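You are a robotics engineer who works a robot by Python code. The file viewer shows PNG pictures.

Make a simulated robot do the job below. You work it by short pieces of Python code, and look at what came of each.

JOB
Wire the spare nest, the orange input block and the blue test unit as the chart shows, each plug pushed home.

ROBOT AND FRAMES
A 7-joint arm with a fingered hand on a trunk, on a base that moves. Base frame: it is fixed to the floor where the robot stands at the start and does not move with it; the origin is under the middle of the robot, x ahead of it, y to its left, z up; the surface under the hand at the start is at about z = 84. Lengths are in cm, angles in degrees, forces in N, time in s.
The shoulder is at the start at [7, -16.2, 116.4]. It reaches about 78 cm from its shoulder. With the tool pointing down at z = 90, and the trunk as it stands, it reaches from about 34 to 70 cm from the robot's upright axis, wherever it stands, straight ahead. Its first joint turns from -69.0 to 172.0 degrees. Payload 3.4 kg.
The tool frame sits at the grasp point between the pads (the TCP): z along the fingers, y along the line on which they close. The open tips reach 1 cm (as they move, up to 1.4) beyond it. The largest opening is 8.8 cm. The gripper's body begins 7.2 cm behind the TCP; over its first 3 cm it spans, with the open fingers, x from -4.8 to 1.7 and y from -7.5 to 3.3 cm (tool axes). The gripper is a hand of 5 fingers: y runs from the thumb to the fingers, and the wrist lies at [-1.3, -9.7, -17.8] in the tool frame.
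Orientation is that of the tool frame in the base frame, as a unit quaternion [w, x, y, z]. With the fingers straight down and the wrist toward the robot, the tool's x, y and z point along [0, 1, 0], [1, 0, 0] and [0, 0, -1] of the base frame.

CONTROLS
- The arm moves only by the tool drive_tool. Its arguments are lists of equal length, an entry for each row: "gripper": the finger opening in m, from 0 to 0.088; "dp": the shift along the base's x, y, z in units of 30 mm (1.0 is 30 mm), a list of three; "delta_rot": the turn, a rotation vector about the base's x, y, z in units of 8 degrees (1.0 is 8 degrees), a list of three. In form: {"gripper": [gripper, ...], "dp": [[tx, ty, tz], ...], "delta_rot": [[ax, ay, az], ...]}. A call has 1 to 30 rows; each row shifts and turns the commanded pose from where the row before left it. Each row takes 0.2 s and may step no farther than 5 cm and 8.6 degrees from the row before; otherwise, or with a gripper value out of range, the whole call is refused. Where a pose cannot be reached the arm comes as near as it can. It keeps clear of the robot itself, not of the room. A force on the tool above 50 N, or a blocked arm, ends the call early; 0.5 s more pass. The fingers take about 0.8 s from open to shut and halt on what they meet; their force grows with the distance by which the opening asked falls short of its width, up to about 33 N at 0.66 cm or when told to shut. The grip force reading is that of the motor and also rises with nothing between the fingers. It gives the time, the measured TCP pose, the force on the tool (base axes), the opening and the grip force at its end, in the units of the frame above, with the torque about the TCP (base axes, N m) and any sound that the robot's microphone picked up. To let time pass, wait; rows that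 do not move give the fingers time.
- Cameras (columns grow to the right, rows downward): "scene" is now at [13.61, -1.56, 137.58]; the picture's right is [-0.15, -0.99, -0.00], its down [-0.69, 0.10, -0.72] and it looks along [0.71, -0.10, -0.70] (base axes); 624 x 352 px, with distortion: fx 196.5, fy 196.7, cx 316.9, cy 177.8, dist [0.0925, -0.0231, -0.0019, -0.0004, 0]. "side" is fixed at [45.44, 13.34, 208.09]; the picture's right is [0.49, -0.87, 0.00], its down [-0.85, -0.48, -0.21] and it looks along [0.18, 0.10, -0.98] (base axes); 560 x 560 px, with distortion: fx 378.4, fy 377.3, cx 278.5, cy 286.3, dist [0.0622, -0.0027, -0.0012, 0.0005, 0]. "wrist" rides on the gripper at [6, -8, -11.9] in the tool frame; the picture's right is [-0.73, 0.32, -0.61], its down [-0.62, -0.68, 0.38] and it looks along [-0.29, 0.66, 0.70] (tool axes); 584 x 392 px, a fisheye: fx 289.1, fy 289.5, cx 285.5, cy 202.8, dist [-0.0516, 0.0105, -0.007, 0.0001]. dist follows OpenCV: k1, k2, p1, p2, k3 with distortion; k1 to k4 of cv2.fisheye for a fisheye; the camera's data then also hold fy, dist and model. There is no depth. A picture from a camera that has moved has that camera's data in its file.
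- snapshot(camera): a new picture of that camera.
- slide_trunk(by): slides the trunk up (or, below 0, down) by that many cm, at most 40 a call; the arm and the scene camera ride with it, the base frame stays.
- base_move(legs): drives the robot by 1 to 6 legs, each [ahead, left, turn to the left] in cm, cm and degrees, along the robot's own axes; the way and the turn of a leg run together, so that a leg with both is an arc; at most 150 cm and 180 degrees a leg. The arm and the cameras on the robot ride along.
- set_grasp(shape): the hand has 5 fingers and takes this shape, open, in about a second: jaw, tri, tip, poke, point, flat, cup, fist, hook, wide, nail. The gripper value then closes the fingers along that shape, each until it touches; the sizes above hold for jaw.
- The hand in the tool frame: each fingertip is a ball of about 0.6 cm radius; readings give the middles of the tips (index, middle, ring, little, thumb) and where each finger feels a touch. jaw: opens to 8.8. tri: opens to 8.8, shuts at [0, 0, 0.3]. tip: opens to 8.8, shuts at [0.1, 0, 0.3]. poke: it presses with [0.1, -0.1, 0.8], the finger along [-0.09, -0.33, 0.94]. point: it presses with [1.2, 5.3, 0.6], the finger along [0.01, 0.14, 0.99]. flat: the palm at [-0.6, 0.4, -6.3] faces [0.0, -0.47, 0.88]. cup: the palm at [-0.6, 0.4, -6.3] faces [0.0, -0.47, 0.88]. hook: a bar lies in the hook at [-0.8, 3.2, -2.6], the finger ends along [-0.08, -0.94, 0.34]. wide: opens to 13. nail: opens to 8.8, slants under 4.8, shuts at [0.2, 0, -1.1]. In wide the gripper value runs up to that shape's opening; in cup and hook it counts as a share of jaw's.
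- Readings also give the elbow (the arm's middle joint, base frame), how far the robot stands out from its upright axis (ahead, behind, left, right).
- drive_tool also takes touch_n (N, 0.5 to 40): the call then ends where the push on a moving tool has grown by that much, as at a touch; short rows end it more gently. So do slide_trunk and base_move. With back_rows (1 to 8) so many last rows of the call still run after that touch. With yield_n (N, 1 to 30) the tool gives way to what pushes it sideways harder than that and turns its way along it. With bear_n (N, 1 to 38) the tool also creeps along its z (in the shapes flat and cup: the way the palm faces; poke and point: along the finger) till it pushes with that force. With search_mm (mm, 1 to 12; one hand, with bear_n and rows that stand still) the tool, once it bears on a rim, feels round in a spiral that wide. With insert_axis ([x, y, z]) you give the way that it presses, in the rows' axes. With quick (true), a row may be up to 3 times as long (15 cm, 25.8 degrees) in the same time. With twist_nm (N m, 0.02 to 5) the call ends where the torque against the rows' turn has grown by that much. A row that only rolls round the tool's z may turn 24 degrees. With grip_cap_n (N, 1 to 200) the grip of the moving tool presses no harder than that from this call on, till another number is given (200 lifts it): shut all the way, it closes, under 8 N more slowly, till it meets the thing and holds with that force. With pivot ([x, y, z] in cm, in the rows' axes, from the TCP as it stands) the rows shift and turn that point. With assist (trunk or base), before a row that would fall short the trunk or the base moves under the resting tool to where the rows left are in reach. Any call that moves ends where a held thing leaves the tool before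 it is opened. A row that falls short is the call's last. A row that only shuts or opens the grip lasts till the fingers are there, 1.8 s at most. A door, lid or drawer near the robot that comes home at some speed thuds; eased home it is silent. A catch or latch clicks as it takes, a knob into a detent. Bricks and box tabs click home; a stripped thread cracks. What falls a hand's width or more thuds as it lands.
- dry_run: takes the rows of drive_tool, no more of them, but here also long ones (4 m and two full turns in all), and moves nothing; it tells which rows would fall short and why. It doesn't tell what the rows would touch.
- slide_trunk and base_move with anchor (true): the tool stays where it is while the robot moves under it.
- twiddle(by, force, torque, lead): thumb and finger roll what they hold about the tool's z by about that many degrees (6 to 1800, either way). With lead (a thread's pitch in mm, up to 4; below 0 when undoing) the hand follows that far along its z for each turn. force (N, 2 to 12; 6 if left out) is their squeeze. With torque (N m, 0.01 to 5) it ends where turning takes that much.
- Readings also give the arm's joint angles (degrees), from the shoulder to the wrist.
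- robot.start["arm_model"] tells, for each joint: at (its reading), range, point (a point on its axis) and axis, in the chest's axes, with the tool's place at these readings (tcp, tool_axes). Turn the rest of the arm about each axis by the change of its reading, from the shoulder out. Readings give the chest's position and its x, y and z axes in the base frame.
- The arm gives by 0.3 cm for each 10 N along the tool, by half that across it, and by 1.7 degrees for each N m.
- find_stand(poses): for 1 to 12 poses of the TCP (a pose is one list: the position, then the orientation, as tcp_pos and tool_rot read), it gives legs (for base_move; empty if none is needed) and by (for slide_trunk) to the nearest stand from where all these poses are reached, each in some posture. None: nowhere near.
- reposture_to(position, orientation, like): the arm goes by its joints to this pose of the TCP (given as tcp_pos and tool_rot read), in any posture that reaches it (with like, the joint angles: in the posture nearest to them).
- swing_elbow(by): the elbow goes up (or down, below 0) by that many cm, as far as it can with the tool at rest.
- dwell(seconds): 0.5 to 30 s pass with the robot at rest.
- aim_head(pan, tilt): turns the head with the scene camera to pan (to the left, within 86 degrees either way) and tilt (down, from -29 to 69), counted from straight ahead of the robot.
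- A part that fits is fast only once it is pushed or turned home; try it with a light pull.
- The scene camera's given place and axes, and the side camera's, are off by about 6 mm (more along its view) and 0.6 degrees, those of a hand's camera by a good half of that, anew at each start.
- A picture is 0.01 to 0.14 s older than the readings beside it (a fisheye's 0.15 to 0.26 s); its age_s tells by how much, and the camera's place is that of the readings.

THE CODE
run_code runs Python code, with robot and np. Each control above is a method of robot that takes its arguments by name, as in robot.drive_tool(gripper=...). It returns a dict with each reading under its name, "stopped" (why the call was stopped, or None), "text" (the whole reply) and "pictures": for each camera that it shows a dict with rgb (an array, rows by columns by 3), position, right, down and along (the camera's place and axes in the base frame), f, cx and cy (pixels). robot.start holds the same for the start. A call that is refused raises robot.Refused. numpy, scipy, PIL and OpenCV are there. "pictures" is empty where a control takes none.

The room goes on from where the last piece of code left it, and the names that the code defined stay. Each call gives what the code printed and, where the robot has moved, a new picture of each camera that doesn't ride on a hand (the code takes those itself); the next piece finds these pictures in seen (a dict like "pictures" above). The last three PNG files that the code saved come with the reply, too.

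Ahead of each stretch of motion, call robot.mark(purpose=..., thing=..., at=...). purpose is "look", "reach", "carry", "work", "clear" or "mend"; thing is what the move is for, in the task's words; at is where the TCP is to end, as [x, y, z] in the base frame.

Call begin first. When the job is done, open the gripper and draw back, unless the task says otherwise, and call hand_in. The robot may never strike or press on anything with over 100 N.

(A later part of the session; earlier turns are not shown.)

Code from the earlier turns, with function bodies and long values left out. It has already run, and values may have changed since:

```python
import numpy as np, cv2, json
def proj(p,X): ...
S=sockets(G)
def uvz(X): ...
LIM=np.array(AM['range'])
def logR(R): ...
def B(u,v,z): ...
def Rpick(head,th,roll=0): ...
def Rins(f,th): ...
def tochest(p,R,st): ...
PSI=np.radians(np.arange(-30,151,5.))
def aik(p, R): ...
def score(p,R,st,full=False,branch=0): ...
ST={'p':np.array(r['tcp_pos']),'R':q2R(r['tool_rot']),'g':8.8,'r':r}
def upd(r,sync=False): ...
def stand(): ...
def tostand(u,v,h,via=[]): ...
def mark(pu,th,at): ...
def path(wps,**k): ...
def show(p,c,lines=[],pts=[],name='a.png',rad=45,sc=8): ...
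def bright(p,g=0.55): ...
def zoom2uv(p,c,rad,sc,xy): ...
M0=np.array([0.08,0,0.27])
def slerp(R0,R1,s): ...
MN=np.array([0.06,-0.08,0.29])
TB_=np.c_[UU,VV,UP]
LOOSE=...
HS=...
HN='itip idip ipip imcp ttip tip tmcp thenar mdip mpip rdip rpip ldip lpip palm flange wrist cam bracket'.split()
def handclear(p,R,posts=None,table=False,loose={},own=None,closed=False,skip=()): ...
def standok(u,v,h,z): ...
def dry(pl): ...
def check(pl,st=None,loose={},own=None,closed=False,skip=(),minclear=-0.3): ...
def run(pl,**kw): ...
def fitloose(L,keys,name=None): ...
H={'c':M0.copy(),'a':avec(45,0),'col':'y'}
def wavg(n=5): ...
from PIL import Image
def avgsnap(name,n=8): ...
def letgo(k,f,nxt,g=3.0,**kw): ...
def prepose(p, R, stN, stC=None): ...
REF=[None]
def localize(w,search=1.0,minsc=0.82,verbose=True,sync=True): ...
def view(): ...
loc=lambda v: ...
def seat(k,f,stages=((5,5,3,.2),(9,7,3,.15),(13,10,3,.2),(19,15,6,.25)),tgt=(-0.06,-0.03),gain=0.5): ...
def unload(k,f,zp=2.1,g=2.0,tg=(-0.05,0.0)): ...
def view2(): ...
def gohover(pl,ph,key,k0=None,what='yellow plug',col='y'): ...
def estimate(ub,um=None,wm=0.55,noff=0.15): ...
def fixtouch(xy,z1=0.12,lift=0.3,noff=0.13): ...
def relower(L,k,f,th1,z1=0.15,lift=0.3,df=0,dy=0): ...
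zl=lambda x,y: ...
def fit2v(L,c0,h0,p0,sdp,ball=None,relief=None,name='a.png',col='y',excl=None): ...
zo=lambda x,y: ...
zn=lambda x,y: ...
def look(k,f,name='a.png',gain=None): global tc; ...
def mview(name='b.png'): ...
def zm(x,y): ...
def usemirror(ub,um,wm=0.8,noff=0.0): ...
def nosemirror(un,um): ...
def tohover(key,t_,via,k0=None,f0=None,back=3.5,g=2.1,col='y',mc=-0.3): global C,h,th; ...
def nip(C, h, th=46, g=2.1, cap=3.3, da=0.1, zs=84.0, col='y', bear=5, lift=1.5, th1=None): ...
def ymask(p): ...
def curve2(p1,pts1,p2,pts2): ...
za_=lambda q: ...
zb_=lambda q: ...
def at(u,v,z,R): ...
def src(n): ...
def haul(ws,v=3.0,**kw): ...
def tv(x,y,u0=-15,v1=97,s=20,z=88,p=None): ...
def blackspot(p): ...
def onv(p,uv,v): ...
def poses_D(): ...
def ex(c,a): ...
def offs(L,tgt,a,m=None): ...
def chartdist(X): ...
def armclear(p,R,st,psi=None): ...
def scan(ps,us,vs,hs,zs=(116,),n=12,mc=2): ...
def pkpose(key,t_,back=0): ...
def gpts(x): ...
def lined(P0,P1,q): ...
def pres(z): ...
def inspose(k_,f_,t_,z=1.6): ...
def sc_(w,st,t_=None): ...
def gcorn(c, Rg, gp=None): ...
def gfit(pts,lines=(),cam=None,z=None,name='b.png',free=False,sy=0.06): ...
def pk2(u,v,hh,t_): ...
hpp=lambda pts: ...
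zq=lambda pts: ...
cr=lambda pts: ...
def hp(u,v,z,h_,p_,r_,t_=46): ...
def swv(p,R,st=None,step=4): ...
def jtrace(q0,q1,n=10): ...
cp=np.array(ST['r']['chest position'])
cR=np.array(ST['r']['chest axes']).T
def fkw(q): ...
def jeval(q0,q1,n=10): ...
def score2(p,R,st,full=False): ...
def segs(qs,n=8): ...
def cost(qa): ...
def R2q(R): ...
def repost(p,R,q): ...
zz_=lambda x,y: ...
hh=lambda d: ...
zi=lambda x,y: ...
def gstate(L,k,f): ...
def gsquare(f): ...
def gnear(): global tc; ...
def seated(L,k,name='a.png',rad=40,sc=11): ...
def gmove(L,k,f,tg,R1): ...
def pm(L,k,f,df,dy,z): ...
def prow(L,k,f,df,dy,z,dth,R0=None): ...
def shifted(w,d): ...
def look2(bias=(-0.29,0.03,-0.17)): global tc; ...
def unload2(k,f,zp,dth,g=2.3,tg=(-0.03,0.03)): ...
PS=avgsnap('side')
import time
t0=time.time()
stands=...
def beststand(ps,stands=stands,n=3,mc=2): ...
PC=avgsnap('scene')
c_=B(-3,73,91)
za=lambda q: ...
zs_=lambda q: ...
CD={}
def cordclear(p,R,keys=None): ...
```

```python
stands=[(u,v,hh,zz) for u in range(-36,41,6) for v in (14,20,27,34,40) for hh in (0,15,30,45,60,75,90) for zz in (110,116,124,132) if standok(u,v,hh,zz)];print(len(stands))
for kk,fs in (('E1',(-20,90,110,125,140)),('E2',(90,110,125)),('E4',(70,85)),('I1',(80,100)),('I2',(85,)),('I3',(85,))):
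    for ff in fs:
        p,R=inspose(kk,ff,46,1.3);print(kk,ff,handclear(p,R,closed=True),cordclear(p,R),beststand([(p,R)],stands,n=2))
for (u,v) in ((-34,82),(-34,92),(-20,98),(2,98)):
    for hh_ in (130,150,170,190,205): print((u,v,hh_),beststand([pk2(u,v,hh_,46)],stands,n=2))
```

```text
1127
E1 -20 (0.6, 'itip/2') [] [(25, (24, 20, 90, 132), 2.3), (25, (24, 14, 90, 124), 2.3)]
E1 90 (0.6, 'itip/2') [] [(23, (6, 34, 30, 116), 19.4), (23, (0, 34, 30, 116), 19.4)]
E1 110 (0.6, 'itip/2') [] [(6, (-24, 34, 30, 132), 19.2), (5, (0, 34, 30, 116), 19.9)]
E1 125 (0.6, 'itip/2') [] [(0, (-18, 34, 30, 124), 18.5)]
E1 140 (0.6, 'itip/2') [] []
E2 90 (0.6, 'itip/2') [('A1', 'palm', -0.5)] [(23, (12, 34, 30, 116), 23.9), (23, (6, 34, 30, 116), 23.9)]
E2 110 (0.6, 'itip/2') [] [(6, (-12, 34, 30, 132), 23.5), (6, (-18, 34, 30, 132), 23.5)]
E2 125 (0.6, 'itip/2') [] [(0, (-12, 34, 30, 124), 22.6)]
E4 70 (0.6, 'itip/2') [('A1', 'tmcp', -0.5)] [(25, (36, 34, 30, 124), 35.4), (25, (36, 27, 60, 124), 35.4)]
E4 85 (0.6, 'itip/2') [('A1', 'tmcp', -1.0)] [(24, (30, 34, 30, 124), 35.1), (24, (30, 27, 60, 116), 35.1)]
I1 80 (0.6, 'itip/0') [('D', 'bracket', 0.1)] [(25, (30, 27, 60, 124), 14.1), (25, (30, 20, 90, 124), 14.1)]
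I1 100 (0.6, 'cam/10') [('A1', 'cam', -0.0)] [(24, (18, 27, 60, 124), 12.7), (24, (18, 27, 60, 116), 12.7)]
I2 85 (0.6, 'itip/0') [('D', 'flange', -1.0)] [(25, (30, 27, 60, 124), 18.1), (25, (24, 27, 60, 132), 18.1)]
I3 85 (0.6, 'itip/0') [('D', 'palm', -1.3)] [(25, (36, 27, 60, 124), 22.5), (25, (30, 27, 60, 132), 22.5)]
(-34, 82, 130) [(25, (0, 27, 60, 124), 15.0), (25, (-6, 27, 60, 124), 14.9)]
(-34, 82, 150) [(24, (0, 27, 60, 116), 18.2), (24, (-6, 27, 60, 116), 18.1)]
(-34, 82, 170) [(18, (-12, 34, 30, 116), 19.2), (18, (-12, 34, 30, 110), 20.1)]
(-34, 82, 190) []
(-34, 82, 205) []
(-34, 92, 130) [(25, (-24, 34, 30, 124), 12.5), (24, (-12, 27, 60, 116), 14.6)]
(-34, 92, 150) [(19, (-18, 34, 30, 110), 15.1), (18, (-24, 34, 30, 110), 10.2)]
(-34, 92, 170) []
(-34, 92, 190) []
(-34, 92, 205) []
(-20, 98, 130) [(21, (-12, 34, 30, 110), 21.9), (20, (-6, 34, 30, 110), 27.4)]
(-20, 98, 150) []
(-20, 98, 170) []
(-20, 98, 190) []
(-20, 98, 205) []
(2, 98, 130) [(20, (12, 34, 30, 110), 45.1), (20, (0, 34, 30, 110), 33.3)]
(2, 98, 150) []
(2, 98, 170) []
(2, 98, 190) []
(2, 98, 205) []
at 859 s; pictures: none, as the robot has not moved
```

```python
stands2=[(u,v,hh,zz) for u in range(-34,1,3) for v in (24,28,31,34,37) for hh in (10,20,30,40,50,60,70) for zz in (112,116,120,125,130) if standok(u,v,hh,zz)];print(len(stands2))
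for t_ in (52,56,60,64):
    Rp=Rpick(LOOSE['K2'][2],t_);Ri=Rins(-25,46)
    ps=[pkpose('K2',t_),(B(-35,75,90)-Rp@M0,Rp),(B(-28,75,93)-slerp(Rp,Ri,0.5)@M0,slerp(Rp,Ri,0.5)),inspose('E1',-25,46,1.3)]
    print(t_,beststand(ps[:1],stands2,n=2),'\n   all',beststand(ps,stands2,n=4))
for ff in (-15,-25,-35): p,R=inspose('E1',ff,46,1.3);print(ff,handclear(p,R,closed=True),handclear(p+[0,0,3],R,closed=True))
```

```text
1016
52 [(7, (-25, 34, 30, 116), 5.6), (7, (-25, 34, 30, 112), 5.8)] 
   all []
56 [(12, (-25, 34, 30, 116), 6.3), (12, (-28, 37, 20, 125), 7.3)] 
   all []
60 [(17, (-28, 37, 20, 125), 8.1), (15, (-22, 34, 30, 120), 8.2)] 
   all []
64 [(22, (-28, 37, 20, 125), 9.0), (21, (-25, 37, 20, 125), 9.6)] 
   all []
-15 (0.6, 'itip/2') (3.6, 'itip/2')
-25 (0.6, 'itip/2') (2.7, 'wrist/7')
-35 (0.1, 'wrist/7') (0.1, 'wrist/7')
at 859 s; pictures: none, as the robot has not moved
```

```python
stands3=[(u,v,hh,zz) for u in range(-30,31,5) for v in (10,15,20,25,30,34) for hh in (15,30,45,60,75,90) for zz in (112,118,125,132,140) if standok(u,v,hh,zz)];print(len(stands3))
for hh_ in (130,145,160,175):
  for ff in (-25,-10,5):
    Rp=Rpick(hh_,46);Ri=Rins(ff,46)
    ps=[pk2(-35,77,hh_,46),(B(-29,75,93)-slerp(Rp,Ri,0.5)@M0,slerp(Rp,Ri,0.5)),inspose('E1',ff,46,1.3)]
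    print(hh_,ff,beststand(ps,stands3,n=3))
print('(b)')
for hh_ in (130,145,160,175):
    ps=[pk2(-35,80,hh_,46),hp(-28,84,94,165,26,42),hp(-25,80,95,180,45,70),inspose('E1',92,46,1.3),inspose('I1',95,46,1.3),inspose('I3',90,46,1.3)]
    print(hh_,beststand(ps,stands3,n=3))
```

```text
1728
130 -25 []
130 -10 [(25, (5, 20, 90, 125), 4.8), (25, (-5, 25, 60, 132), 4.8), (25, (-5, 20, 75, 125), 4.8)]
130 5 [(25, (5, 20, 90, 125), 8.2), (25, (0, 20, 75, 125), 8.2), (25, (-5, 25, 60, 132), 8.2)]
145 -25 []
145 -10 [(25, (-20, 25, 60, 132), 4.8), (24, (-15, 20, 60, 125), 4.8), (24, (-20, 25, 30, 125), 4.8)]
145 5 [(25, (-20, 25, 60, 132), 8.2), (25, (-20, 25, 45, 125), 8.2), (25, (-25, 30, 45, 132), 8.2)]
160 -25 []
160 -10 [(22, (-10, 25, 60, 125), 4.8), (20, (-15, 25, 60, 125), 4.8), (20, (-20, 25, 45, 125), 4.8)]
160 5 [(23, (-15, 25, 60, 125), 8.2), (23, (-25, 30, 45, 132), 8.2), (23, (-30, 34, 30, 132), 8.2)]
175 -25 []
175 -10 [(14, (-20, 30, 45, 125), 4.8), (13, (-15, 30, 45, 125), 4.8), (12, (-30, 34, 30, 132), 4.8)]
175 5 [(17, (-15, 30, 45, 125), 8.2), (17, (-20, 30, 45, 125), 8.2), (15, (-25, 34, 30, 125), 8.2)]
(b)
130 [(8, (5, 34, 30, 112), 13.0), (8, (0, 34, 30, 112), 13.0), (7, (-5, 34, 30, 112), 13.0)]
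145 [(8, (5, 34, 30, 112), 13.1), (8, (0, 34, 30, 112), 13.1), (7, (-5, 34, 30, 112), 13.1)]
160 [(8, (0, 34, 30, 112), 13.1), (7, (-5, 34, 30, 112), 13.1), (5, (0, 34, 30, 118), 13.1)]
175 [(7, (-5, 34, 30, 112), 13.1), (5, (-10, 34, 30, 112), 13.1), (4, (-10, 34, 30, 118), 13.1)]
at 859 s; pictures: none, as the robot has not moved
```

```python
for t_ in (52,56,60,64):
    Rp=Rpick(LOOSE['K2'][2],t_);Ri=Rins(-18,46)
    ps=[pkpose('K2',t_),(B(-35,75,90)-Rp@M0,Rp),(B(-28,75,93)-slerp(Rp,Ri,0.5)@M0,slerp(Rp,Ri,0.5)),inspose('E1',-18,46,1.3)]
    print(t_,beststand(ps,stands2,n=4))
for st in ((-25,34,30,120),(-22,34,30,120),(-25,34,30,125)):
    print(st,[round(float(score(p,R,st))) for p,R in [pkpose('K2',56),pkpose('K2',60),inspose('E1',-18,46,1.3),inspose('E2',-35,46,1.3),pk2(-35,78,170,46),inspose('I1',95,46,1.3),inspose('I3',90,46,1.3),pk2(-25,100,112,70),pk2(-35,79,-10,80),pk2(6,107,104,70)]])
```

```text
52 [(2, (-22, 31, 40, 120), 2.8), (1, (-28, 34, 20, 120), 2.8), (0, (-34, 28, 50, 125), 2.8)]
56 [(7, (-34, 31, 40, 130), 2.8), (6, (-31, 28, 50, 125), 2.8), (6, (-34, 28, 50, 125), 2.8), (5, (-19, 31, 40, 120), 2.8)]
60 [(13, (-34, 31, 40, 130), 2.8), (12, (-31, 31, 40, 130), 2.8), (11, (-28, 31, 40, 130), 2.8), (11, (-28, 28, 50, 125), 2.8)]
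64 [(18, (-31, 31, 40, 130), 2.8), (18, (-34, 31, 40, 130), 2.8), (16, (-31, 28, 50, 125), 2.8), (15, (-25, 28, 50, 125), 2.8)]
(-25, 34, 30, 120) [11, 15, 0, 0, 23, 15, 4, 24, -1, -43]
(-22, 34, 30, 120) [9, 15, -3, -4, 23, 19, 7, 24, -2, -41]
(-25, 34, 30, 125) [9, 15, 0, 0, 22, 12, 0, 25, -1, -44]
at 859 s; pictures: none, as the robot has not moved
```

```python
for (lu,lv) in ((-35,80),(-36,84)):
  for hl in (175,165):
    for t2 in (55,70):
        ps=[pk2(-25,100.15,112,t2),pk2(-34,92,55,t2),pk2(lu,lv,hl-180,t2),pk2(lu,lv,hl,48),inspose('E2',-35,46,1.3)]
        print((lu,lv),hl,t2,beststand(ps,stands2,n=2),beststand(ps+[pkpose('K2',60),inspose('E1',-18,46,1.3)],stands2,n=2))
print([handclear(*pk2(-35,80,-5,t2),table=True) for t2 in (55,70)])
```

```text
(-35, 80) 175 55 [] []
(-35, 80) 175 70 [(1, (-28, 31, 40, 130), 4.1), (1, (-31, 31, 40, 130), 4.1)] [(1, (-28, 31, 40, 130), 2.8), (1, (-31, 31, 40, 130), 2.8)]
(-35, 80) 165 55 [] []
(-35, 80) 165 70 [(2, (-31, 31, 40, 130), 5.1), (1, (-28, 31, 40, 130), 5.1)] [(2, (-31, 31, 40, 130), 2.8), (1, (-28, 31, 40, 130), 2.8)]
(-36, 84) 175 55 [] []
(-36, 84) 175 70 [] []
(-36, 84) 165 55 [] []
(-36, 84) 165 70 [] []
[(-0.0, 'itip/5'), (-0.0, 'itip/5')]
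at 859 s; pictures: none, as the robot has not moved
```

```python
for st in ((-28,31,40,130),(-28,28,50,125),(-22,34,30,120),(-28,37,20,125)):
    print(st,'J2',[round(float(score(*pk2(-25,100.15,112,t2),st))) for t2 in (46,60,75,90)])
    for (lu,lv) in ((-35,80),(-36,85)):
        for hl in (185,175,165,155):
            print('   ',(lu,lv),hl,'drop',[(round(float(score(*pk2(lu,lv,hl-180,t2),st))),armclear(*pk2(lu,lv,hl-180,t2),st)) for t2 in (46,60,75)],'pick',[round(float(score(*pk2(lu,lv,hl,t2),st))) for t2 in (46,52,60)])
```

```text
(-28, 31, 40, 130) J2 [-41, -38, 17, 25]
    (-35, 80) 185 drop [(-7, -6.0), (-3, 0.1), (2, 4.0)] pick [-39, -1, 16]
    (-35, 80) 175 drop [(-7, -1.6), (-2, 1.6), (2, 5.5)] pick [-5, 12, 23]
    (-35, 80) 165 drop [(-6, 0.2), (-2, 3.3), (2, 7.1)] pick [13, 21, 24]
    (-35, 80) 155 drop [(-6, 2.3), (-1, 5.2), (2, 8.1)] pick [23, 24, 25]
    (-36, 85) 185 drop [(-4, -6.0), (0, 4.5), (-2, 8.1)] pick [-43, -41, -38]
    (-36, 85) 175 drop [(-6, 2.8), (-1, 6.0), (-1, 8.5)] pick [-41, -39, -2]
    (-36, 85) 165 drop [(-5, 4.3), (0, 6.7), (-1, 8.8)] pick [-39, -37, 15]
    (-36, 85) 155 drop [(-7, 4.0), (-3, 6.7), (-1, 8.3)] pick [-13, 12, 24]
(-28, 28, 50, 125) J2 [-41, -37, 20, 25]
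    (-35, 80) 185 drop [(-7, -6.0), (-4, 0.1), (0, 4.0)] pick [-15, 1, 14]
    (-35, 80) 175 drop [(-7, -1.6), (-3, 1.6), (1, 5.5)] pick [1, 10, 20]
    (-35, 80) 165 drop [(-7, 0.2), (-2, 3.3), (0, 7.1)] pick [11, 18, 24]
    (-35, 80) 155 drop [(-7, 2.3), (-3, 5.2), (0, 7.3)] pick [20, 24, 24]
    (-36, 85) 185 drop [(-5, -6.0), (-2, 4.5), (-3, 7.6)] pick [-42, -40, -37]
    (-36, 85) 175 drop [(-5, 2.8), (-2, 6.0), (-1, 7.2)] pick [-40, -38, 8]
    (-36, 85) 165 drop [(-6, 4.6), (-2, 6.5), (-1, 6.8)] pick [-38, 2, 19]
    (-36, 85) 155 drop [(-8, 4.9), (-4, 6.2), (-1, 6.6)] pick [6, 18, 24]
(-22, 34, 30, 120) J2 [24, 24, 24, 24]
    (-35, 80) 185 drop [(-11, -3.0), (-3, 0.1), (-1, 4.0)] pick [7, 14, 23]
    (-35, 80) 175 drop [(-12, -1.6), (-4, 1.6), (-3, 5.5)] pick [16, 23, 23]
    (-35, 80) 165 drop [(-13, 0.2), (-6, 3.3), (-4, 6.6)] pick [23, 24, 24]
    (-35, 80) 155 drop [(-16, 2.3), (-9, 4.6), (-4, 6.2)] pick [24, 24, 24]
    (-36, 85) 185 drop [(-8, 1.3), (-4, 4.5), (-5, 6.7)] pick [-39, -4, 12]
    (-36, 85) 175 drop [(-11, 2.8), (-5, 5.2), (-5, 6.0)] pick [1, 12, 22]
    (-36, 85) 165 drop [(-14, 2.4), (-8, 4.3), (-6, 5.3)] pick [15, 23, 24]
    (-36, 85) 155 drop [(-18, 0.9), (-12, 3.1), (-9, 4.4)] pick [24, 24, 24]
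(-28, 37, 20, 125) J2 [13, 25, 25, 25]
    (-35, 80) 185 drop [(-11, -3.0), (-5, 0.1), (0, 4.0)] pick [6, 14, 23]
    (-35, 80) 175 drop [(-11, -1.6), (-4, 1.6), (0, 5.5)] pick [16, 22, 23]
    (-35, 80) 165 drop [(-11, 0.2), (-4, 3.3), (0, 7.1)] pick [23, 24, 24]
    (-35, 80) 155 drop [(-12, 2.3), (-4, 5.2), (-1, 8.3)] pick [24, 24, 24]
    (-36, 85) 185 drop [(-8, 1.3), (-4, 4.5), (0, 8.4)] pick [-39, -10, 13]
    (-36, 85) 175 drop [(-9, 2.8), (-5, 6.0), (-1, 8.2)] pick [-8, 11, 22]
    (-36, 85) 165 drop [(-11, 4.6), (-5, 6.8), (-3, 7.6)] pick [14, 21, 24]
    (-36, 85) 155 drop [(-14, 4.0), (-7, 6.0), (-5, 7.2)] pick [23, 24, 24]
at 859 s; pictures: none, as the robot has not moved
```

```python
def rp(u,v,z,hh,t_,ro=0): R=Rpick(hh,t_,ro);return B(u,v,z)-R@MN,R
for st,(lu,lv) in (((-25,32,40,122),(-35,80)),((-22,34,30,120),(-35,80)),((0,34,30,112),(0,98)),((0,34,30,112),(-15,98))):
    print(st,(lu,lv))
    for ro in (0,12,22):
        for t2 in (75,90,100):
            print('  ro',ro,'th',t2,[round(float(score(*rp(lu,lv,85,hh,t2,ro),st))) for hh in (105,60,20,0,-20,-40,-60,-80)],[round(float(score(*rp(lu,lv,85,hh,t2,ro),st,branch=1))) for hh in (105,60,20,0,-20,-40,-60,-80)])
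print([score(*rp(0,98,85,hh,90,22),(0,34,30,112),full=True)[1].round().tolist() for hh in (105,60,20,-20,-60)])
```

```text
(-25, 32, 40, 122) (-35, 80)
  ro 0 th 75 [23, -6, -2, -3, -2, -2, -3, -3] [1, -1, -2, -3, -2, -2, -3, -3]
  ro 0 th 90 [10, -1, -8, -8, -3, -1, 0, 4] [4, -1, 0, -1, -2, -1, 0, 4]
  ro 0 th 100 [3, 0, -2, -3, -5, -5, 1, 8] [3, 0, -2, -3, -3, -2, 1, 8]
  ro 12 th 75 [23, 6, 3, 4, 5, 6, 6, 6] [20, 7, 3, 4, 5, 6, 6, 6]
  ro 12 th 90 [17, 7, -4, -5, 5, 9, 9, 13] [17, 7, 6, 5, 6, 9, 9, 13]
  ro 12 th 100 [10, 6, 4, -1, -6, 4, 12, 17] [10, 6, 4, 4, 6, 7, 12, 17]
  ro 22 th 75 [23, 16, 5, 7, 7, 9, 9, 10] [23, 17, 9, 7, 7, 9, 9, 10]
  ro 22 th 90 [21, 14, 1, -4, 11, 12, 15, 17] [21, 14, 10, 11, 11, 12, 15, 17]
  ro 22 th 100 [16, 11, 10, 0, -3, 12, 18, 22] [16, 11, 10, 11, 11, 16, 18, 22]
(-22, 34, 30, 120) (-35, 80)
  ro 0 th 75 [18, -5, 0, -2, -4, -6, -9, -8] [2, 0, 0, -2, -4, -6, -9, -8]
  ro 0 th 90 [9, 3, -4, -9, -7, -5, -3, 1] [9, 3, 0, -2, -4, -5, -3, 1]
  ro 0 th 100 [4, 0, -3, -5, -6, -7, -1, 6] [4, 0, -3, -5, -6, -5, -1, 6]
  ro 12 th 75 [23, 5, 5, 3, 4, 4, 4, 4] [22, 8, 5, 3, 4, 4, 4, 4]
  ro 12 th 90 [16, 9, -4, -6, 3, 7, 9, 12] [16, 9, 7, 6, 6, 7, 9, 12]
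  ro 12 th 100 [12, 7, 4, 2, -6, 4, 11, 17] [12, 7, 4, 4, 5, 7, 11, 17]
  ro 22 th 75 [23, 14, 6, 10, 8, 8, 8, 10] [23, 15, 8, 10, 8, 8, 8, 10]
  ro 22 th 90 [19, 13, -1, -4, 11, 13, 15, 17] [19, 13, 10, 10, 11, 13, 15, 17]
  ro 22 th 100 [14, 10, 10, 1, -2, 13, 18, 22] [14, 10, 10, 9, 12, 13, 18, 22]
(0, 34, 30, 112) (0, 98)
  ro 0 th 75 [24, 14, 2, -4, -9, -22, -40, -42] [24, 14, 2, -4, -9, -22, -40, -42]
  ro 0 th 90 [23, 9, -1, -8, -18, -39, -41, -41] [23, 9, -1, -8, -18, -39, -41, -41]
  ro 0 th 100 [22, 5, -6, -16, -39, -41, -41, -41] [22, 5, -6, -16, -39, -41, -41, -41]
  ro 12 th 75 [24, 20, 8, 2, -7, -7, -13, -38] [24, 20, 8, 3, -2, -5, -13, -38]
  ro 12 th 90 [23, 13, 3, -1, -6, -10, -16, -22] [23, 13, 3, -1, -6, -10, -16, -22]
  ro 12 th 100 [19, 8, -1, -7, -14, -22, -37, -21] [19, 8, -1, -7, -14, -22, -37, -21]
  ro 22 th 75 [23, 22, 12, 3, -9, 2, -1, -5] [23, 22, 12, 8, 5, 2, -1, -5]
  ro 22 th 90 [20, 14, 8, 5, 2, -2, -3, 1] [20, 14, 8, 5, 2, 1, 0, 1]
  ro 22 th 100 [17, 9, 2, -1, -3, -4, -5, 2] [17, 9, 2, -1, -3, -4, -2, 2]
(0, 34, 30, 112) (-15, 98)
  ro 0 th 75 [24, 14, -1, -13, -41, -44, -46, -48] [24, 14, -1, -13, -41, -44, -46, -48]
  ro 0 th 90 [23, 7, -37, -41, -43, -45, -46, -46] [23, 7, -37, -41, -43, -45, -46, -46]
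  ro 0 th 100 [19, 4, -40, -43, -45, -46, -46, -46] [19, 4, -40, -43, -45, -46, -46, -46]
  ro 12 th 75 [23, 18, 7, -1, -37, -40, -42, -44] [23, 18, 7, -1, -37, -40, -42, -44]
  ro 12 th 90 [22, 11, -2, -38, -40, -41, -42, -42] [22, 11, -2, -38, -40, -41, -42, -42]
  ro 12 th 100 [20, 4, -39, -41, -42, -42, -42, -41] [20, 4, -39, -41, -42, -42, -42, -41]
  ro 22 th 75 [23, 22, 11, 5, -6, -9, -39, -41] [23, 22, 11, 6, 2, -8, -39, -41]
  ro 22 th 90 [19, 11, 3, -3, -12, -38, -39, -39] [19, 11, 3, -3, -12, -38, -39, -39]
  ro 22 th 100 [14, -6, -39, -39, -39, -39, -39, -38] [14, -6, -39, -39, -39, -39, -39, -38]
[[98.0, 50.0, -118.0, 72.0, 92.0, -58.0, 38.0], [104.0, 46.0, -131.0, 74.0, 93.0, -63.0, 88.0], [105.0, 41.0, -134.0, 70.0, 100.0, -70.0, 124.0], [104.0, 37.0, -138.0, 63.0, 114.0, -76.0, 156.0], [101.0, 35.0, -137.0, 56.0, 125.0, -79.0, -172.0]]
at 859 s; pictures: none, as the robot has not moved
```

```python
def seqJ(lu=-35,lv=81,hl=160,t2=75):
    return [rp(-25,100.15,88,112,t2),rp(-25,100.15,84.63,112,t2),rp(-29,97,87,85,t2,15),rp(-34,90,87,35,t2,22),rp(lu,lv,85.2,hl-180,t2,22),rp(lu,lv,92,hl-180,t2,22),rp(lu+2,lv+2,95,70,65,15),pk2(lu,lv,hl,46),inspose('E2',-35,46,1.3),pkpose('K2',60),inspose('E1',-18,46,1.3)]
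ps=seqJ()
res=[]
for st in stands2:
    if st[3]<120: continue
    sc=[score(p,R,st) for p,R in ps]
    if min(sc)>0: res.append((round(min(sc)),st,[round(float(s)) for s in sc],min(armclear(p,R,st) for p,R in ps)))
for q in sorted(res,reverse=True)[:8]: print(q)
```

```text
(9, (-28, 31, 40, 130), [25, 16, 25, 19, 13, 9, 23, 14, 15, 11, 14], 2.8)
(8, (-31, 31, 40, 130), [25, 14, 25, 20, 14, 8, 23, 13, 19, 12, 18], 2.8)
(7, (-22, 31, 40, 125), [25, 25, 24, 15, 11, 7, 17, 22, 7, 11, 8], 2.8)
(7, (-34, 31, 40, 130), [22, 10, 25, 22, 12, 7, 23, 11, 19, 13, 21], 2.8)
(6, (-25, 31, 30, 125), [25, 24, 24, 18, 9, 9, 18, 19, 8, 6, 8], 2.8)
(6, (-28, 28, 40, 125), [23, 14, 24, 22, 11, 7, 21, 13, 15, 6, 16], 2.8)
(5, (-22, 28, 50, 125), [25, 22, 24, 19, 11, 5, 19, 17, 13, 8, 15], 2.8)
(5, (-25, 28, 50, 125), [25, 21, 24, 21, 9, 5, 21, 16, 14, 10, 15], 2.8)
at 859 s; pictures: none, as the robot has not moved
```

```python
stN=(-26,31,40,stand()[3]);print(standok(*stN),[round(float(score(p,R,stN))) for p,R in seqJ()])
pJ,RJ=rp(-23.5,98,103,112,75)
p1,R1=prepose(pJ,RJ,stN);print(uvz(p1))
R0=ST['R']
wps=[(B(14,60,101),slerp(R0,R1,0.12),2.1),(B(-5,66,105),slerp(R0,R1,0.6),2.1),(p1,R1,2.1)]
pl=letgo('IB',-90,wps,g=2.3,v=4.5,w=8);print(len(pl),[round(float(score(p,R,stand()))) for p,R,_ in pl]);print(min(armclear(p,R,stand()) for p,R,_ in pl))
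print(np.degrees(np.linalg.norm(logR(R1@R0.T))),[score(p,R,stand(),full=True)[1].round().tolist() for p,R,_ in pl[::6]])
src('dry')
later=[(*prepose(p,R,stN),2.1) for p,R in seqJ()]
print(dry(pl[3::3]+[pl[-1]]+later))
```

```text
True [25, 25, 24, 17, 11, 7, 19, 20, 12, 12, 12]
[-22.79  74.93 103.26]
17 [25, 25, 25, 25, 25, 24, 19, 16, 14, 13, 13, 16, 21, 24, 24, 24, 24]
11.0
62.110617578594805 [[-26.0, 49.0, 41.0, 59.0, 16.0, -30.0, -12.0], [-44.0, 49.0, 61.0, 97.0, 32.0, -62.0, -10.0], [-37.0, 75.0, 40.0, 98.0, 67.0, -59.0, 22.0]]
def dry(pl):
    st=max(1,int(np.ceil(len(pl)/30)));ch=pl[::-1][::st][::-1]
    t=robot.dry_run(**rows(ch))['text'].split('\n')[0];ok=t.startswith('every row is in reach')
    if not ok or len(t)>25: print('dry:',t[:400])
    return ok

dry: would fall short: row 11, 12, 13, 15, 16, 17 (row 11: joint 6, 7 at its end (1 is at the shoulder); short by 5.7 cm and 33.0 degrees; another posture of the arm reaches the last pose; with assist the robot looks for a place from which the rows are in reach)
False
at 859 s; pictures: scene, side
```

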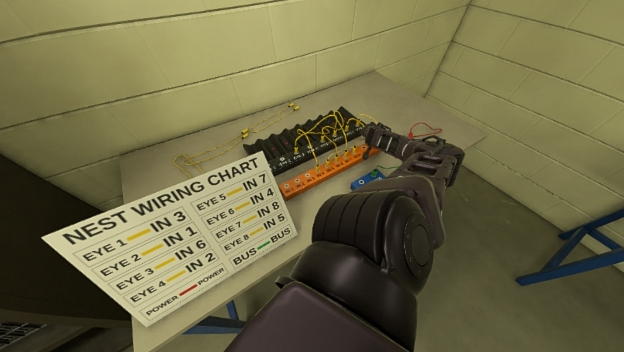

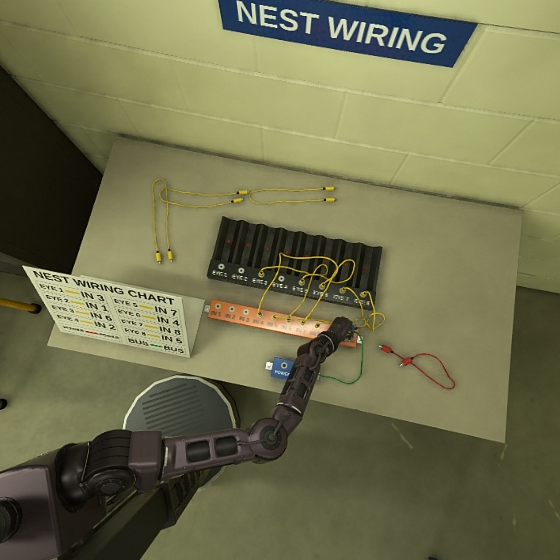

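```python
def feas(p,R,st,br=0):
    o=aik(*tochest(p,R,st))
    if o is None: return []
    q=o[br];m=np.minimum(q-LIM[:,0],LIM[:,1]-q).min(1);ok=(m>2)&(o[2][:,2]+st[3]>98)
    return [(int(np.degrees(PSI[i])),q[i].round().astype(int).tolist()) for i in np.where(ok)[0]]
for t2,ro in ((75,0),(75,22),(90,22),(60,22),(60,35)):
    print('th',t2,'ro',ro)
    for hh in (112,70,35,15,-5,-20):
        F_=feas(*rp(-35,81,85.2,hh,t2,ro),stN);print('   ',hh,[(a,q[6]) for a,q in F_[::3]])
```

```text
th 75 ro 0
    112 [(14, 19), (29, 33), (45, 47), (59, 61), (75, 78), (90, 96), (105, 115), (119, 135)]
    70 [(-29, 33), (115, 158)]
    35 [(135, -169)]
    15 [(135, -163)]
    -5 [(135, -160)]
    -20 [(135, -157)]
th 75 ro 22
    112 [(40, 39), (55, 47), (70, 56), (85, 64), (100, 73), (115, 83)]
    70 [(59, 102), (75, 113), (90, 124), (105, 135), (119, 147)]
    35 [(90, 162)]
    15 [(110, -168), (125, -161)]
    -5 [(105, -155), (119, -149)]
    -20 [(105, -144), (119, -140)]
th 90 ro 22
    112 [(59, 50), (75, 59), (90, 68), (105, 76), (119, 85)]
    70 [(85, 109), (100, 116), (115, 124), (130, 131)]
    35 [(95, 146), (110, 152), (125, 156)]
    15 [(100, 165), (115, 169)]
    -5 []
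    -20 [(100, -166), (115, -164), (130, -165)]
th 60 ro 22
    112 [(20, 26), (35, 34), (50, 42), (65, 49), (80, 55), (95, 62), (110, 71), (125, 92)]
    70 [(14, 72), (29, 85), (45, 98), (59, 111), (75, 125), (90, 139), (105, 155)]
    35 [(-29, 76), (115, -161)]
    15 [(-29, 100), (119, -141)]
    -5 [(119, -129), (135, -122)]
    -20 [(119, -121), (135, -117)]
th 60 ro 35
    112 [(40, 38), (55, 42), (70, 46), (85, 47), (100, 46), (115, 40), (130, 21)]
    70 [(25, 79), (40, 89), (55, 99), (70, 109), (85, 121), (100, 134), (115, 151)]
    35 [(45, 139), (59, 151), (75, 164), (110, -165), (125, -149)]
    15 [(80, -169), (95, -156), (110, -144), (125, -132)]
    -5 [(100, -133), (115, -123), (130, -113)]
    -20 [(110, -115), (125, -107)]
at 859 s; pictures: none, as the robot has not moved
```

```python
for t2,ro in ((100,12),(100,22),(110,12),(110,22),(120,12),(120,22),(130,15)):
    print('th',t2,'ro',ro,'pick',[(a,q[6]) for a,q in feas(*rp(-25,100.15,84.63,112,t2,0),stN)[::5]])
    for hh in (70,35,15,0,-15,-30):
        F_=feas(*rp(-35,81,85.2,hh,t2,ro),stN);print('   ',hh,[(a,q[5],q[6]) for a,q in F_[::3]])
```

```text
th 100 ro 12 pick [(-29, -33), (-5, -15), (20, 2), (45, 19), (70, 36), (95, 55), (119, 78)]
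    70 [(105, -79, 120), (119, -69, 127)]
    35 [(115, -77, 145), (130, -66, 147)]
    15 [(115, -78, 156), (130, -67, 156)]
    0 [(115, -78, 165), (130, -68, 163)]
    -15 [(135, -64, 169)]
    -30 []
th 100 ro 22 pick [(-29, -33), (-5, -15), (20, 2), (45, 19), (70, 36), (95, 55), (119, 78)]
    70 [(95, -78, 106), (110, -68, 111), (125, -57, 116)]
    35 [(100, -78, 135), (115, -68, 138), (130, -57, 139)]
    15 [(100, -78, 151), (115, -68, 153), (130, -57, 152)]
    0 [(100, -77, 163), (115, -67, 164), (130, -56, 162)]
    -15 []
    -30 []
th 110 ro 12 pick [(-29, -31), (-5, -13), (20, 5), (45, 23), (70, 41), (95, 59), (119, 79)]
    70 [(115, -79, 115), (130, -68, 119)]
    35 [(119, -79, 132), (135, -69, 131)]
    15 [(125, -76, 141)]
    0 [(125, -76, 148)]
    -15 [(119, -78, 157), (135, -70, 153)]
    -30 [(115, -77, 168), (130, -70, 163)]
th 110 ro 22 pick [(-29, -31), (-5, -13), (20, 5), (45, 23), (70, 41), (95, 59), (119, 79)]
    70 [(105, -79, 101), (119, -68, 104), (135, -58, 106)]
    35 [(110, -77, 124), (125, -67, 124)]
    15 [(110, -76, 137), (125, -67, 135)]
    0 [(105, -78, 148), (119, -68, 146), (135, -60, 141)]
    -15 [(100, -78, 160), (115, -69, 158), (130, -60, 153)]
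    -30 [(115, -65, 169), (130, -56, 163)]
th 120 ro 12 pick [(-29, -26), (-5, -9), (20, 8), (45, 25), (70, 42), (95, 59), (119, 77)]
    70 [(125, -79, 107)]
    35 [(135, -78, 116)]
    15 [(140, -78, 122)]
    0 []
    -15 [(140, -78, 136)]
    -30 [(130, -78, 148)]
th 120 ro 22 pick [(-29, -26), (-5, -9), (20, 8), (45, 25), (70, 42), (95, 59), (119, 77)]
    70 [(119, -77, 95), (135, -67, 95)]
    35 [(125, -76, 109)]
    15 [(119, -79, 121), (135, -71, 117)]
    0 [(119, -77, 130), (135, -70, 125)]
    -15 [(110, -78, 143), (125, -71, 138)]
    -30 [(100, -78, 156), (115, -70, 152), (130, -64, 146)]
th 130 ro 15 pick [(-29, -19), (-5, -4), (20, 11), (45, 26), (70, 42), (95, 58), (119, 74)]
    70 [(135, -79, 94)]
    35 []
    15 []
    0 []
    -15 []
    -30 []
at 859 s; pictures: none, as the robot has not moved
```

```python
def seqJ(lu=-35,lv=81,hl=163,t2=106,ro=22):
    return [rp(-25,100.15,88,112,t2),rp(-25,100.15,84.63,112,t2),rp(-28,98,86.5,90,t2,15),rp(-32,94,86.5,60,t2,ro),rp(-34,88,86.5,25,t2,ro),rp(lu,lv,85.2,hl-180,t2,ro),rp(lu,lv,91,hl-180,t2,ro),rp(lu+1,lv+2,94,40,90,22),rp(lu+1,lv+3,94,100,65,10),pk2(lu,lv,hl,46),hp(-27,80,96,163,20,0),hp(-20,77,96,155,60,0),inspose('E2',-35,46,1.3)]
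pJ,RJ=rp(-24.5,99,102,112,106);p1,R1=prepose(pJ,RJ,stN);print(uvz(p1))
wps=[(B(14,60,101),slerp(R0,R1,0.12),2.1),(B(-5,66,105),slerp(R0,R1,0.6),2.1),(p1,R1,2.1)]
pl=letgo('IB',-90,wps,g=2.3,v=4.5,w=8);print(len(pl),[round(float(score(p,R,stand()))) for p,R,_ in pl]);print(min(armclear(p,R,stand()) for p,R,_ in pl))
for p,R in seqJ(): F_=feas(p,R,stN);print([(a,q) for a,q in (F_[:1]+F_[-1:])])
later=[(*prepose(p,R,stN),2.1) for p,R in seqJ()]
print(dry(pl[3::3]+[pl[-1]]+later))
```

```text
[-23.74  76.07 102.3 ]
18 [25, 25, 25, 25, 25, 25, 21, 16, 13, 11, 9, 10, 11, 16, 19, 22, 22, 23]
5.0
[(-29, [33, 6, 43, 74, -14, -63, -33]), (125, [88, 55, -139, 74, 39, -32, 82])]
[(-29, [32, 6, 44, 68, -13, -56, -32]), (130, [82, 50, -140, 68, 36, -29, 88])]
[(-29, [43, 7, 38, 55, -36, -73, 0]), (135, [86, 39, -144, 55, 89, -42, 63])]
[(85, [63, 38, -82, 45, 63, -79, 74]), (135, [83, 32, -141, 45, 108, -59, 76])]
[(105, [74, 41, -108, 60, 88, -79, 119]), (135, [88, 33, -143, 60, 114, -63, 115])]
[(100, [68, 48, -102, 78, 94, -76, 168]), (130, [89, 39, -140, 78, 118, -57, 162])]
[(110, [87, 50, -120, 86, 104, -73, 170]), (125, [98, 44, -139, 86, 116, -63, 166])]
[(100, [84, 58, -109, 103, 71, -79, 140]), (119, [104, 50, -139, 103, 80, -63, 145])]
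[(29, [2, 35, 7, 112, 37, -79, 49]), (110, [99, 71, -138, 112, 34, -32, 118])]
[(45, [26, 39, -21, 49, 103, -78, -45]), (140, [70, 44, -142, 49, -155, -61, -82])]
[(45, [-3, 53, 11, 98, 91, -79, -25]), (105, [106, 82, -141, 98, 144, -36, -51])]
[(29, [-27, 29, 36, 135, 49, -78, -31]), (135, [156, 66, 142, 135, -25, -34, 101])]
[(-20, [-22, -21, 42, 132, 19, -49, -83]), (100, [-18, 73, -47, 132, -32, -77, 55])]
dry: would fall short: row 7, 8, 9, 10, 11, 12, 13, 14, 16, 17, 19 (row 7: joint 1 at its end (1 is at the shoulder); short by 5.7 cm and 0.0 degrees; another posture of the arm reaches the last pose; with assist the robot looks for a place from which the rows are in reach)
False
at 859 s; pictures: scene, side
```

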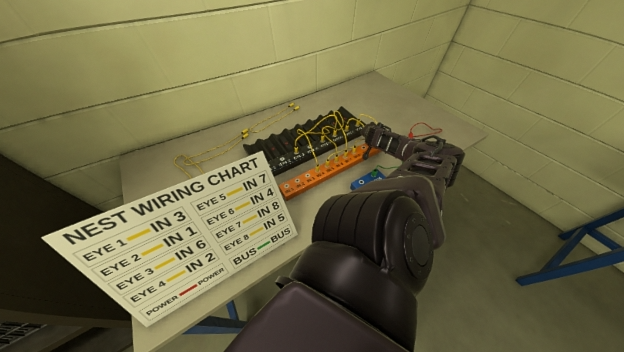

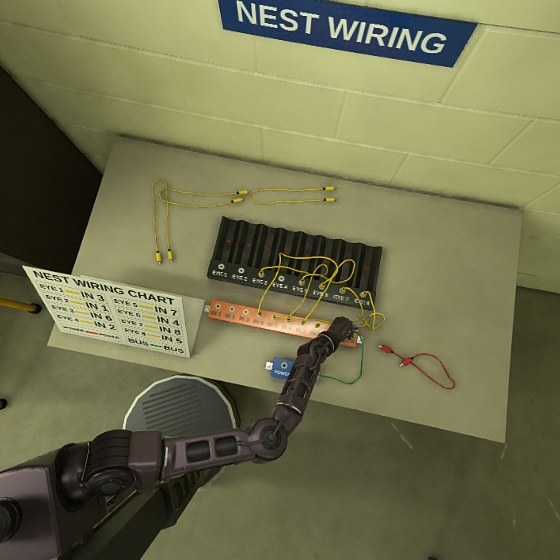

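```python
R0=ST['R']
pl=letgo('IB',-90,[(B(15.5,60,104),R0,2.1)],g=2.3,v=4.0);check(pl,skip=('IB',))
mark('clear','green plug in BUS on the orange block',pl[-1][0]);run(pl)
mark('reach','yellow plug',B(-25,100,88))
tostand(*stN[:3])
r=robot.aim_head(pan=-30,tilt=48);upd(r)
def setchest():
    global cp,cR
    cp=np.array(ST['r']['chest position']);cR=np.array(ST['r']['chest axes']).T
def qat(p,R,psi,st=None):
    o=aik(*tochest(p,R,st or stand()));return o[0][np.abs(np.degrees(PSI)-psi).argmin()]
setchest();pJ,RJ=rp(-25,100.15,84.63,112,106);pJ=pJ-RJ@np.array([0,0.5,4.5])
for psi in (100,115):
    qJ=qat(pJ,RJ,psi);print(qJ.round());jtrace(ST['r']['joint angles'],qJ,6)
```

```text
n 9 min score 20.3 clear (1.5, 'itip/0') at row 0
t 861.0 uvz [ 15.66  59.8  104.3 ] err [-0.14 -0.21  0.3 ] [-0.17  0.03  0.04] F [-0.2, 0.2, -1.1] open 2.29 0.1 q [-50.  49.  64.  98.  24. -60.  -8.] stop None
   | joints allow a turn about the tool's z of: [200.0, -70.0]
t 863.3 uvz [ 16.58  90.83 104.1 ] err [0. 0. 0.] [0. 0. 0.] F [-0.6, -0.9, 0.8] open 2.29 0.1 q [-50.  49.  63.  98.  24. -60.  -7.] stop None
stand [-26.5  30.8  40.2 127.7]
[  67.   63. -100.   78.   36.  -45.   63.]
0.0 tcp [ 16.  91. 104.] wrist [  6.  79. 118.] elbow [  9.  53. 115.] chart 23 hand (16.4, 'cam/17')
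0.2 tcp [ 2. 94. 94.] wrist [ -3.  83. 110.] elbow [  5.  58. 111.] chart 22 hand (7.0, 'ttip/3')
0.3 tcp [-12.  96.  89.] wrist [-12.  85. 106.] elbow [  1.  63. 110.] chart 21 hand (2.0, 'ttip/3')
0.5 tcp [-23.  95.  87.] wrist [-21.  86. 105.] elbow [ -3.  67. 110.] chart 19 hand (0.2, 'ttip/3')
0.7 tcp [-29.  95.  87.] wrist [-26.  86. 105.] elbow [ -6.  71. 113.] chart 19 hand (-0.1, 'ttip/3')
0.8 tcp [-30.  97.  88.] wrist [-27.  87. 105.] elbow [ -8.  74. 116.] chart 19 hand (1.4, 'ttip/3')
1.0 tcp [-26. 100.  89.] wrist [-26.  89. 107.] elbow [ -8.  75. 121.] chart 20 hand (4.3, 'itip/5')
[  83.   59. -127.   78.   38.  -39.   75.]
0.0 tcp [ 16.  91. 104.] wrist [  6.  79. 118.] elbow [  9.  53. 115.] chart 23 hand (16.4, 'cam/17')
0.2 tcp [-1. 94. 92.] wrist [ -4.  83. 109.] elbow [  5.  58. 110.] chart 22 hand (5.3, 'ttip/3')
0.3 tcp [-18.  94.  87.] wrist [-16.  84. 105.] elbow [ -0.  63. 109.] chart 19 hand (0.0, 'ttip/3')
0.5 tcp [-30.  93.  86.] wrist [-25.  84. 104.] elbow [ -5.  68. 110.] chart 17 hand (-0.0, 'ttip/3')
0.7 tcp [-35.  92.  85.] wrist [-30.  84. 104.] elbow [ -9.  73. 113.] chart 16 hand (0.4, 'itip/5')
0.8 tcp [-33.  95.  86.] wrist [-30.  86. 104.] elbow [-10.  75. 118.] chart 18 hand (1.2, 'itip/5')
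1.0 tcp [-26. 100.  89.] wrist [-26.  89. 107.] elbow [-10.  77. 124.] chart 21 hand (4.3, 'itip/5')
at 865 s; pictures: scene, side
```

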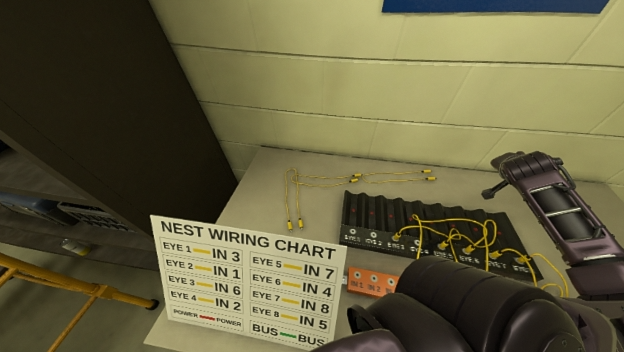

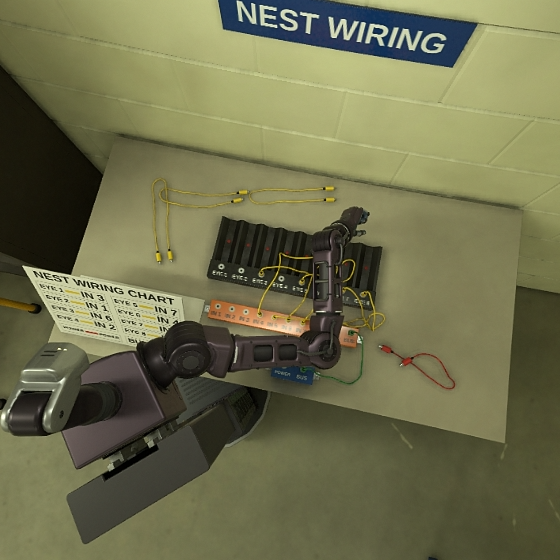

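```python
q0=ST['r']['joint angles']
for z_ in (94,97,100):
    for psi in (85,95,105):
        pH,RH=rp(-26,100,z_,112,106);qJ=qat(pH,RH,psi);print(z_,psi,qJ.round(),np.round(jeval(q0,qJ),1))
```

```text
94 85 [ 57.  66. -75.  83.  39. -55.  48.] [ 5.8 19.5 91.2  2.9 50.7]
94 95 [ 72.  66. -97.  83.  42. -50.  55.] [ 6.  19.2 90.6  3.4 56.6]
94 105 [  86.   65. -118.   83.   44.  -45.   62.] [10.2 18.4 89.8  4.2 64.6]
97 85 [ 63.  68. -78.  86.  42. -57.  47.] [ 6.3 19.7 93.   4.  51.6]
97 95 [  80.   68. -102.   86.   45.  -52.   54.] [ 7.  19.3 92.3  4.7 58.5]
97 105 [  94.   66. -123.   86.   47.  -47.   60.] [11.4 18.5 91.3  5.6 67.2]
100 85 [ 70.  70. -83.  89.  45. -60.  46.] [ 7.1 19.8 94.3  5.7 53.3]
100 95 [  88.   69. -108.   89.   48.  -54.   52.] [ 8.2 19.4 93.5  6.5 61.2]
100 105 [ 103.   66. -130.   89.   51.  -49.   58.] [12.9 18.5 92.3  7.6 70.3]
at 865 s; pictures: none, as the robot has not moved
```

```python
pH,RH=rp(-26,100,95,112,106);qJ=qat(pH,RH,90);jtrace(q0,qJ,6)
r=repost(pH,RH,qJ);H['col']='y';REF[0]=None
L=localize(wavg(5))
Image.fromarray(cv2.resize(L['rgb'],None,fx=2,fy=2,interpolation=cv2.INTER_CUBIC)).save('a.png')
fitloose(L,['J1','J2','K1','K2'])
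later=[(p,R,2.1) for p,R in seqJ()[:7]];print(dry(later))
```

```text
0.0 tcp [ 16.  91. 104.] wrist [  6.  79. 118.] elbow [  9.  53. 115.] chart 23 hand (16.4, 'cam/17')
0.2 tcp [ 2. 95. 96.] wrist [ -2.  83. 112.] elbow [  6.  58. 111.] chart 22 hand (8.7, 'ttip/3')
0.3 tcp [-12.  97.  92.] wrist [-12.  86. 109.] elbow [  2.  63. 110.] chart 21 hand (5.4, 'ttip/3')
0.5 tcp [-22.  97.  92.] wrist [-20.  87. 109.] elbow [ -2.  68. 111.] chart 20 hand (5.1, 'ttip/3')
0.7 tcp [-28.  97.  93.] wrist [-25.  88. 110.] elbow [ -5.  71. 114.] chart 19 hand (5.8, 'ttip/3')
0.8 tcp [-29.  98.  94.] wrist [-27.  89. 111.] elbow [ -6.  74. 118.] chart 20 hand (7.3, 'ttip/3')
1.0 tcp [-26. 100.  95.] wrist [-26.  90. 113.] elbow [ -6.  75. 122.] chart 21 hand (9.6, 'ttip/3')
t 868.9 uvz [-26.12 100.08  95.3 ] err [0. 0. 0.] [0. 0. 0.] F [-0.3, 0.1, 1.1] open 2.29 0.1 q [ 64.  68. -84.  86.  40. -55.  52.] stop None
no rings
J1 [-23.27 103.38  84.63] -72.1 0.21
J2 [-24.5  100.04  84.63] -64.5 0.17
K1 [-38.37  95.15  84.63] -85.8 4.91
K2 [-35.39  95.84  84.63] -94.7 6.36
True
at 869 s; pictures: scene, side, a.png
```

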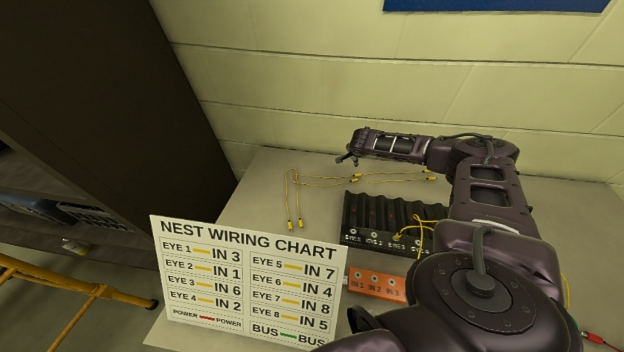

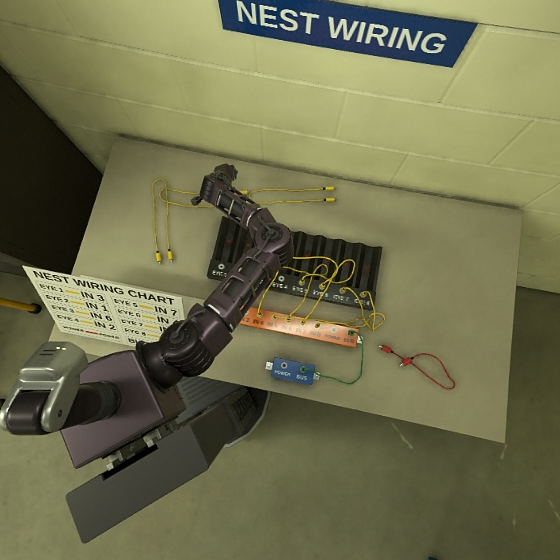

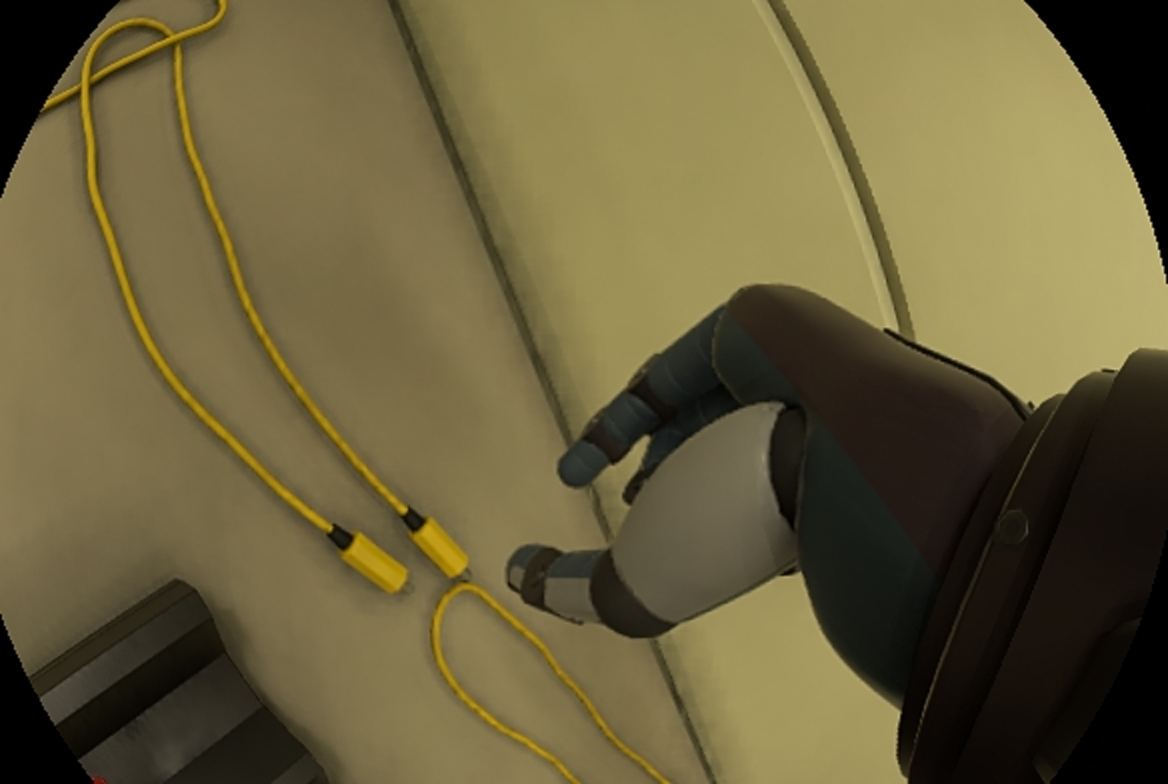

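```python
th=106;C=B(-24.5,100.04,84.63);h=115.5
def dragJ(lu,lv,hl,t2=106,ro=22,via=((-27.5,98.5,86.2,98,12),(-32.5,95,86.4,65,22),(-35.5,88.5,86.4,25,22))):
    return [(*rp(u,v,z,hh,t2,r_),0) for u,v,z,hh,r_ in via]+[(*rp(lu,lv+1.5,85.8,hl-180+4,t2,ro),0),(*rp(lu,lv,85.3,hl-180,t2,ro),0)]
p0,Rp=rp(-24.5,100.04,84.9,h,th)
pld=path(dragJ(-35.5,81,163),p0=p0,R0=Rp,g0=0,blend=2,v=3,w=7.5)
print(len(pld),min(handclear(p,R,table=True,closed=True) for p,R,_ in pld),dry([(p0,Rp,2)]+pld))
mark('reach','yellow plug',p0)
o=nip(C,h,th=106,g=2.0,cap=4,da=0.0,lift=0.5)
```

```text
20 (0.2, 'itip/5') True
t 871.2 uvz [-24.71 100.18  85.28] err [0.03 0.17 0.03] [-0.01 -0.33 -0.15] F [0.5, 0.6, 0.0] open 2.05 0.0 q [ 52.  60. -85.  71.  31. -39.  57.] stop None
   | joints allow a turn about the tool's z of: [90.0, -20.0]
no rings
refit [0.13 0.16 0.  ]
off: along -0.13 side 0.14 height 0.96 head 0.0 fit 0.30
t 873.0 uvz [-24.56 100.06  85.09] err [-0.03  0.15  0.06] [ 0.3  -0.46 -0.11] F [-0.8, 1.3, 3.8] open 0.61 4.0 q [ 51.  60. -84.  70.  30. -38.  57.] stop None
   | mean force: [-0.79, 0.86, 6.08]
   | touch: [[0.15, 0.89, 0.72], -, -, -, [-0.05, -0.77, 0.31]]
   | joints allow a turn about the tool's z of: [90.0, -20.0]
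   index centre f 0.15 y 0.85 a -0.01 contact-centre f 0.30 y 0.04 a -0.04
   thumb centre f -0.00 y -1.26 a -0.27 contact-centre f 0.01 y 0.49 a 0.13
expected c [ 0.01 -0.09  0.47]
t 874.2 uvz [-24.46 100.01  85.38] err [-0.03 -0.24 -0.2 ] [-0.29  0.14 -0.1 ] F [-0.2, 0.4, -0.6] open 0.49 3.1 q [ 51.  61. -84.  72.  31. -39.  57.] stop None
   | mean force: [-0.01, 0.15, -0.11]
   | touch: [[0.07, 0.62, 0.43], -, -, -, [-0.05, -0.81, 0.35]]
   | joints allow a turn about the tool's z of: [90.0, -20.0]
   index centre f 0.09 y 1.00 a 0.00 contact-centre f 0.06 y -0.38 a -0.06
   thumb centre f -0.05 y -1.19 a -0.21 contact-centre f 0.09 y 0.38 a 0.07
at 874 s; pictures: scene, side
```

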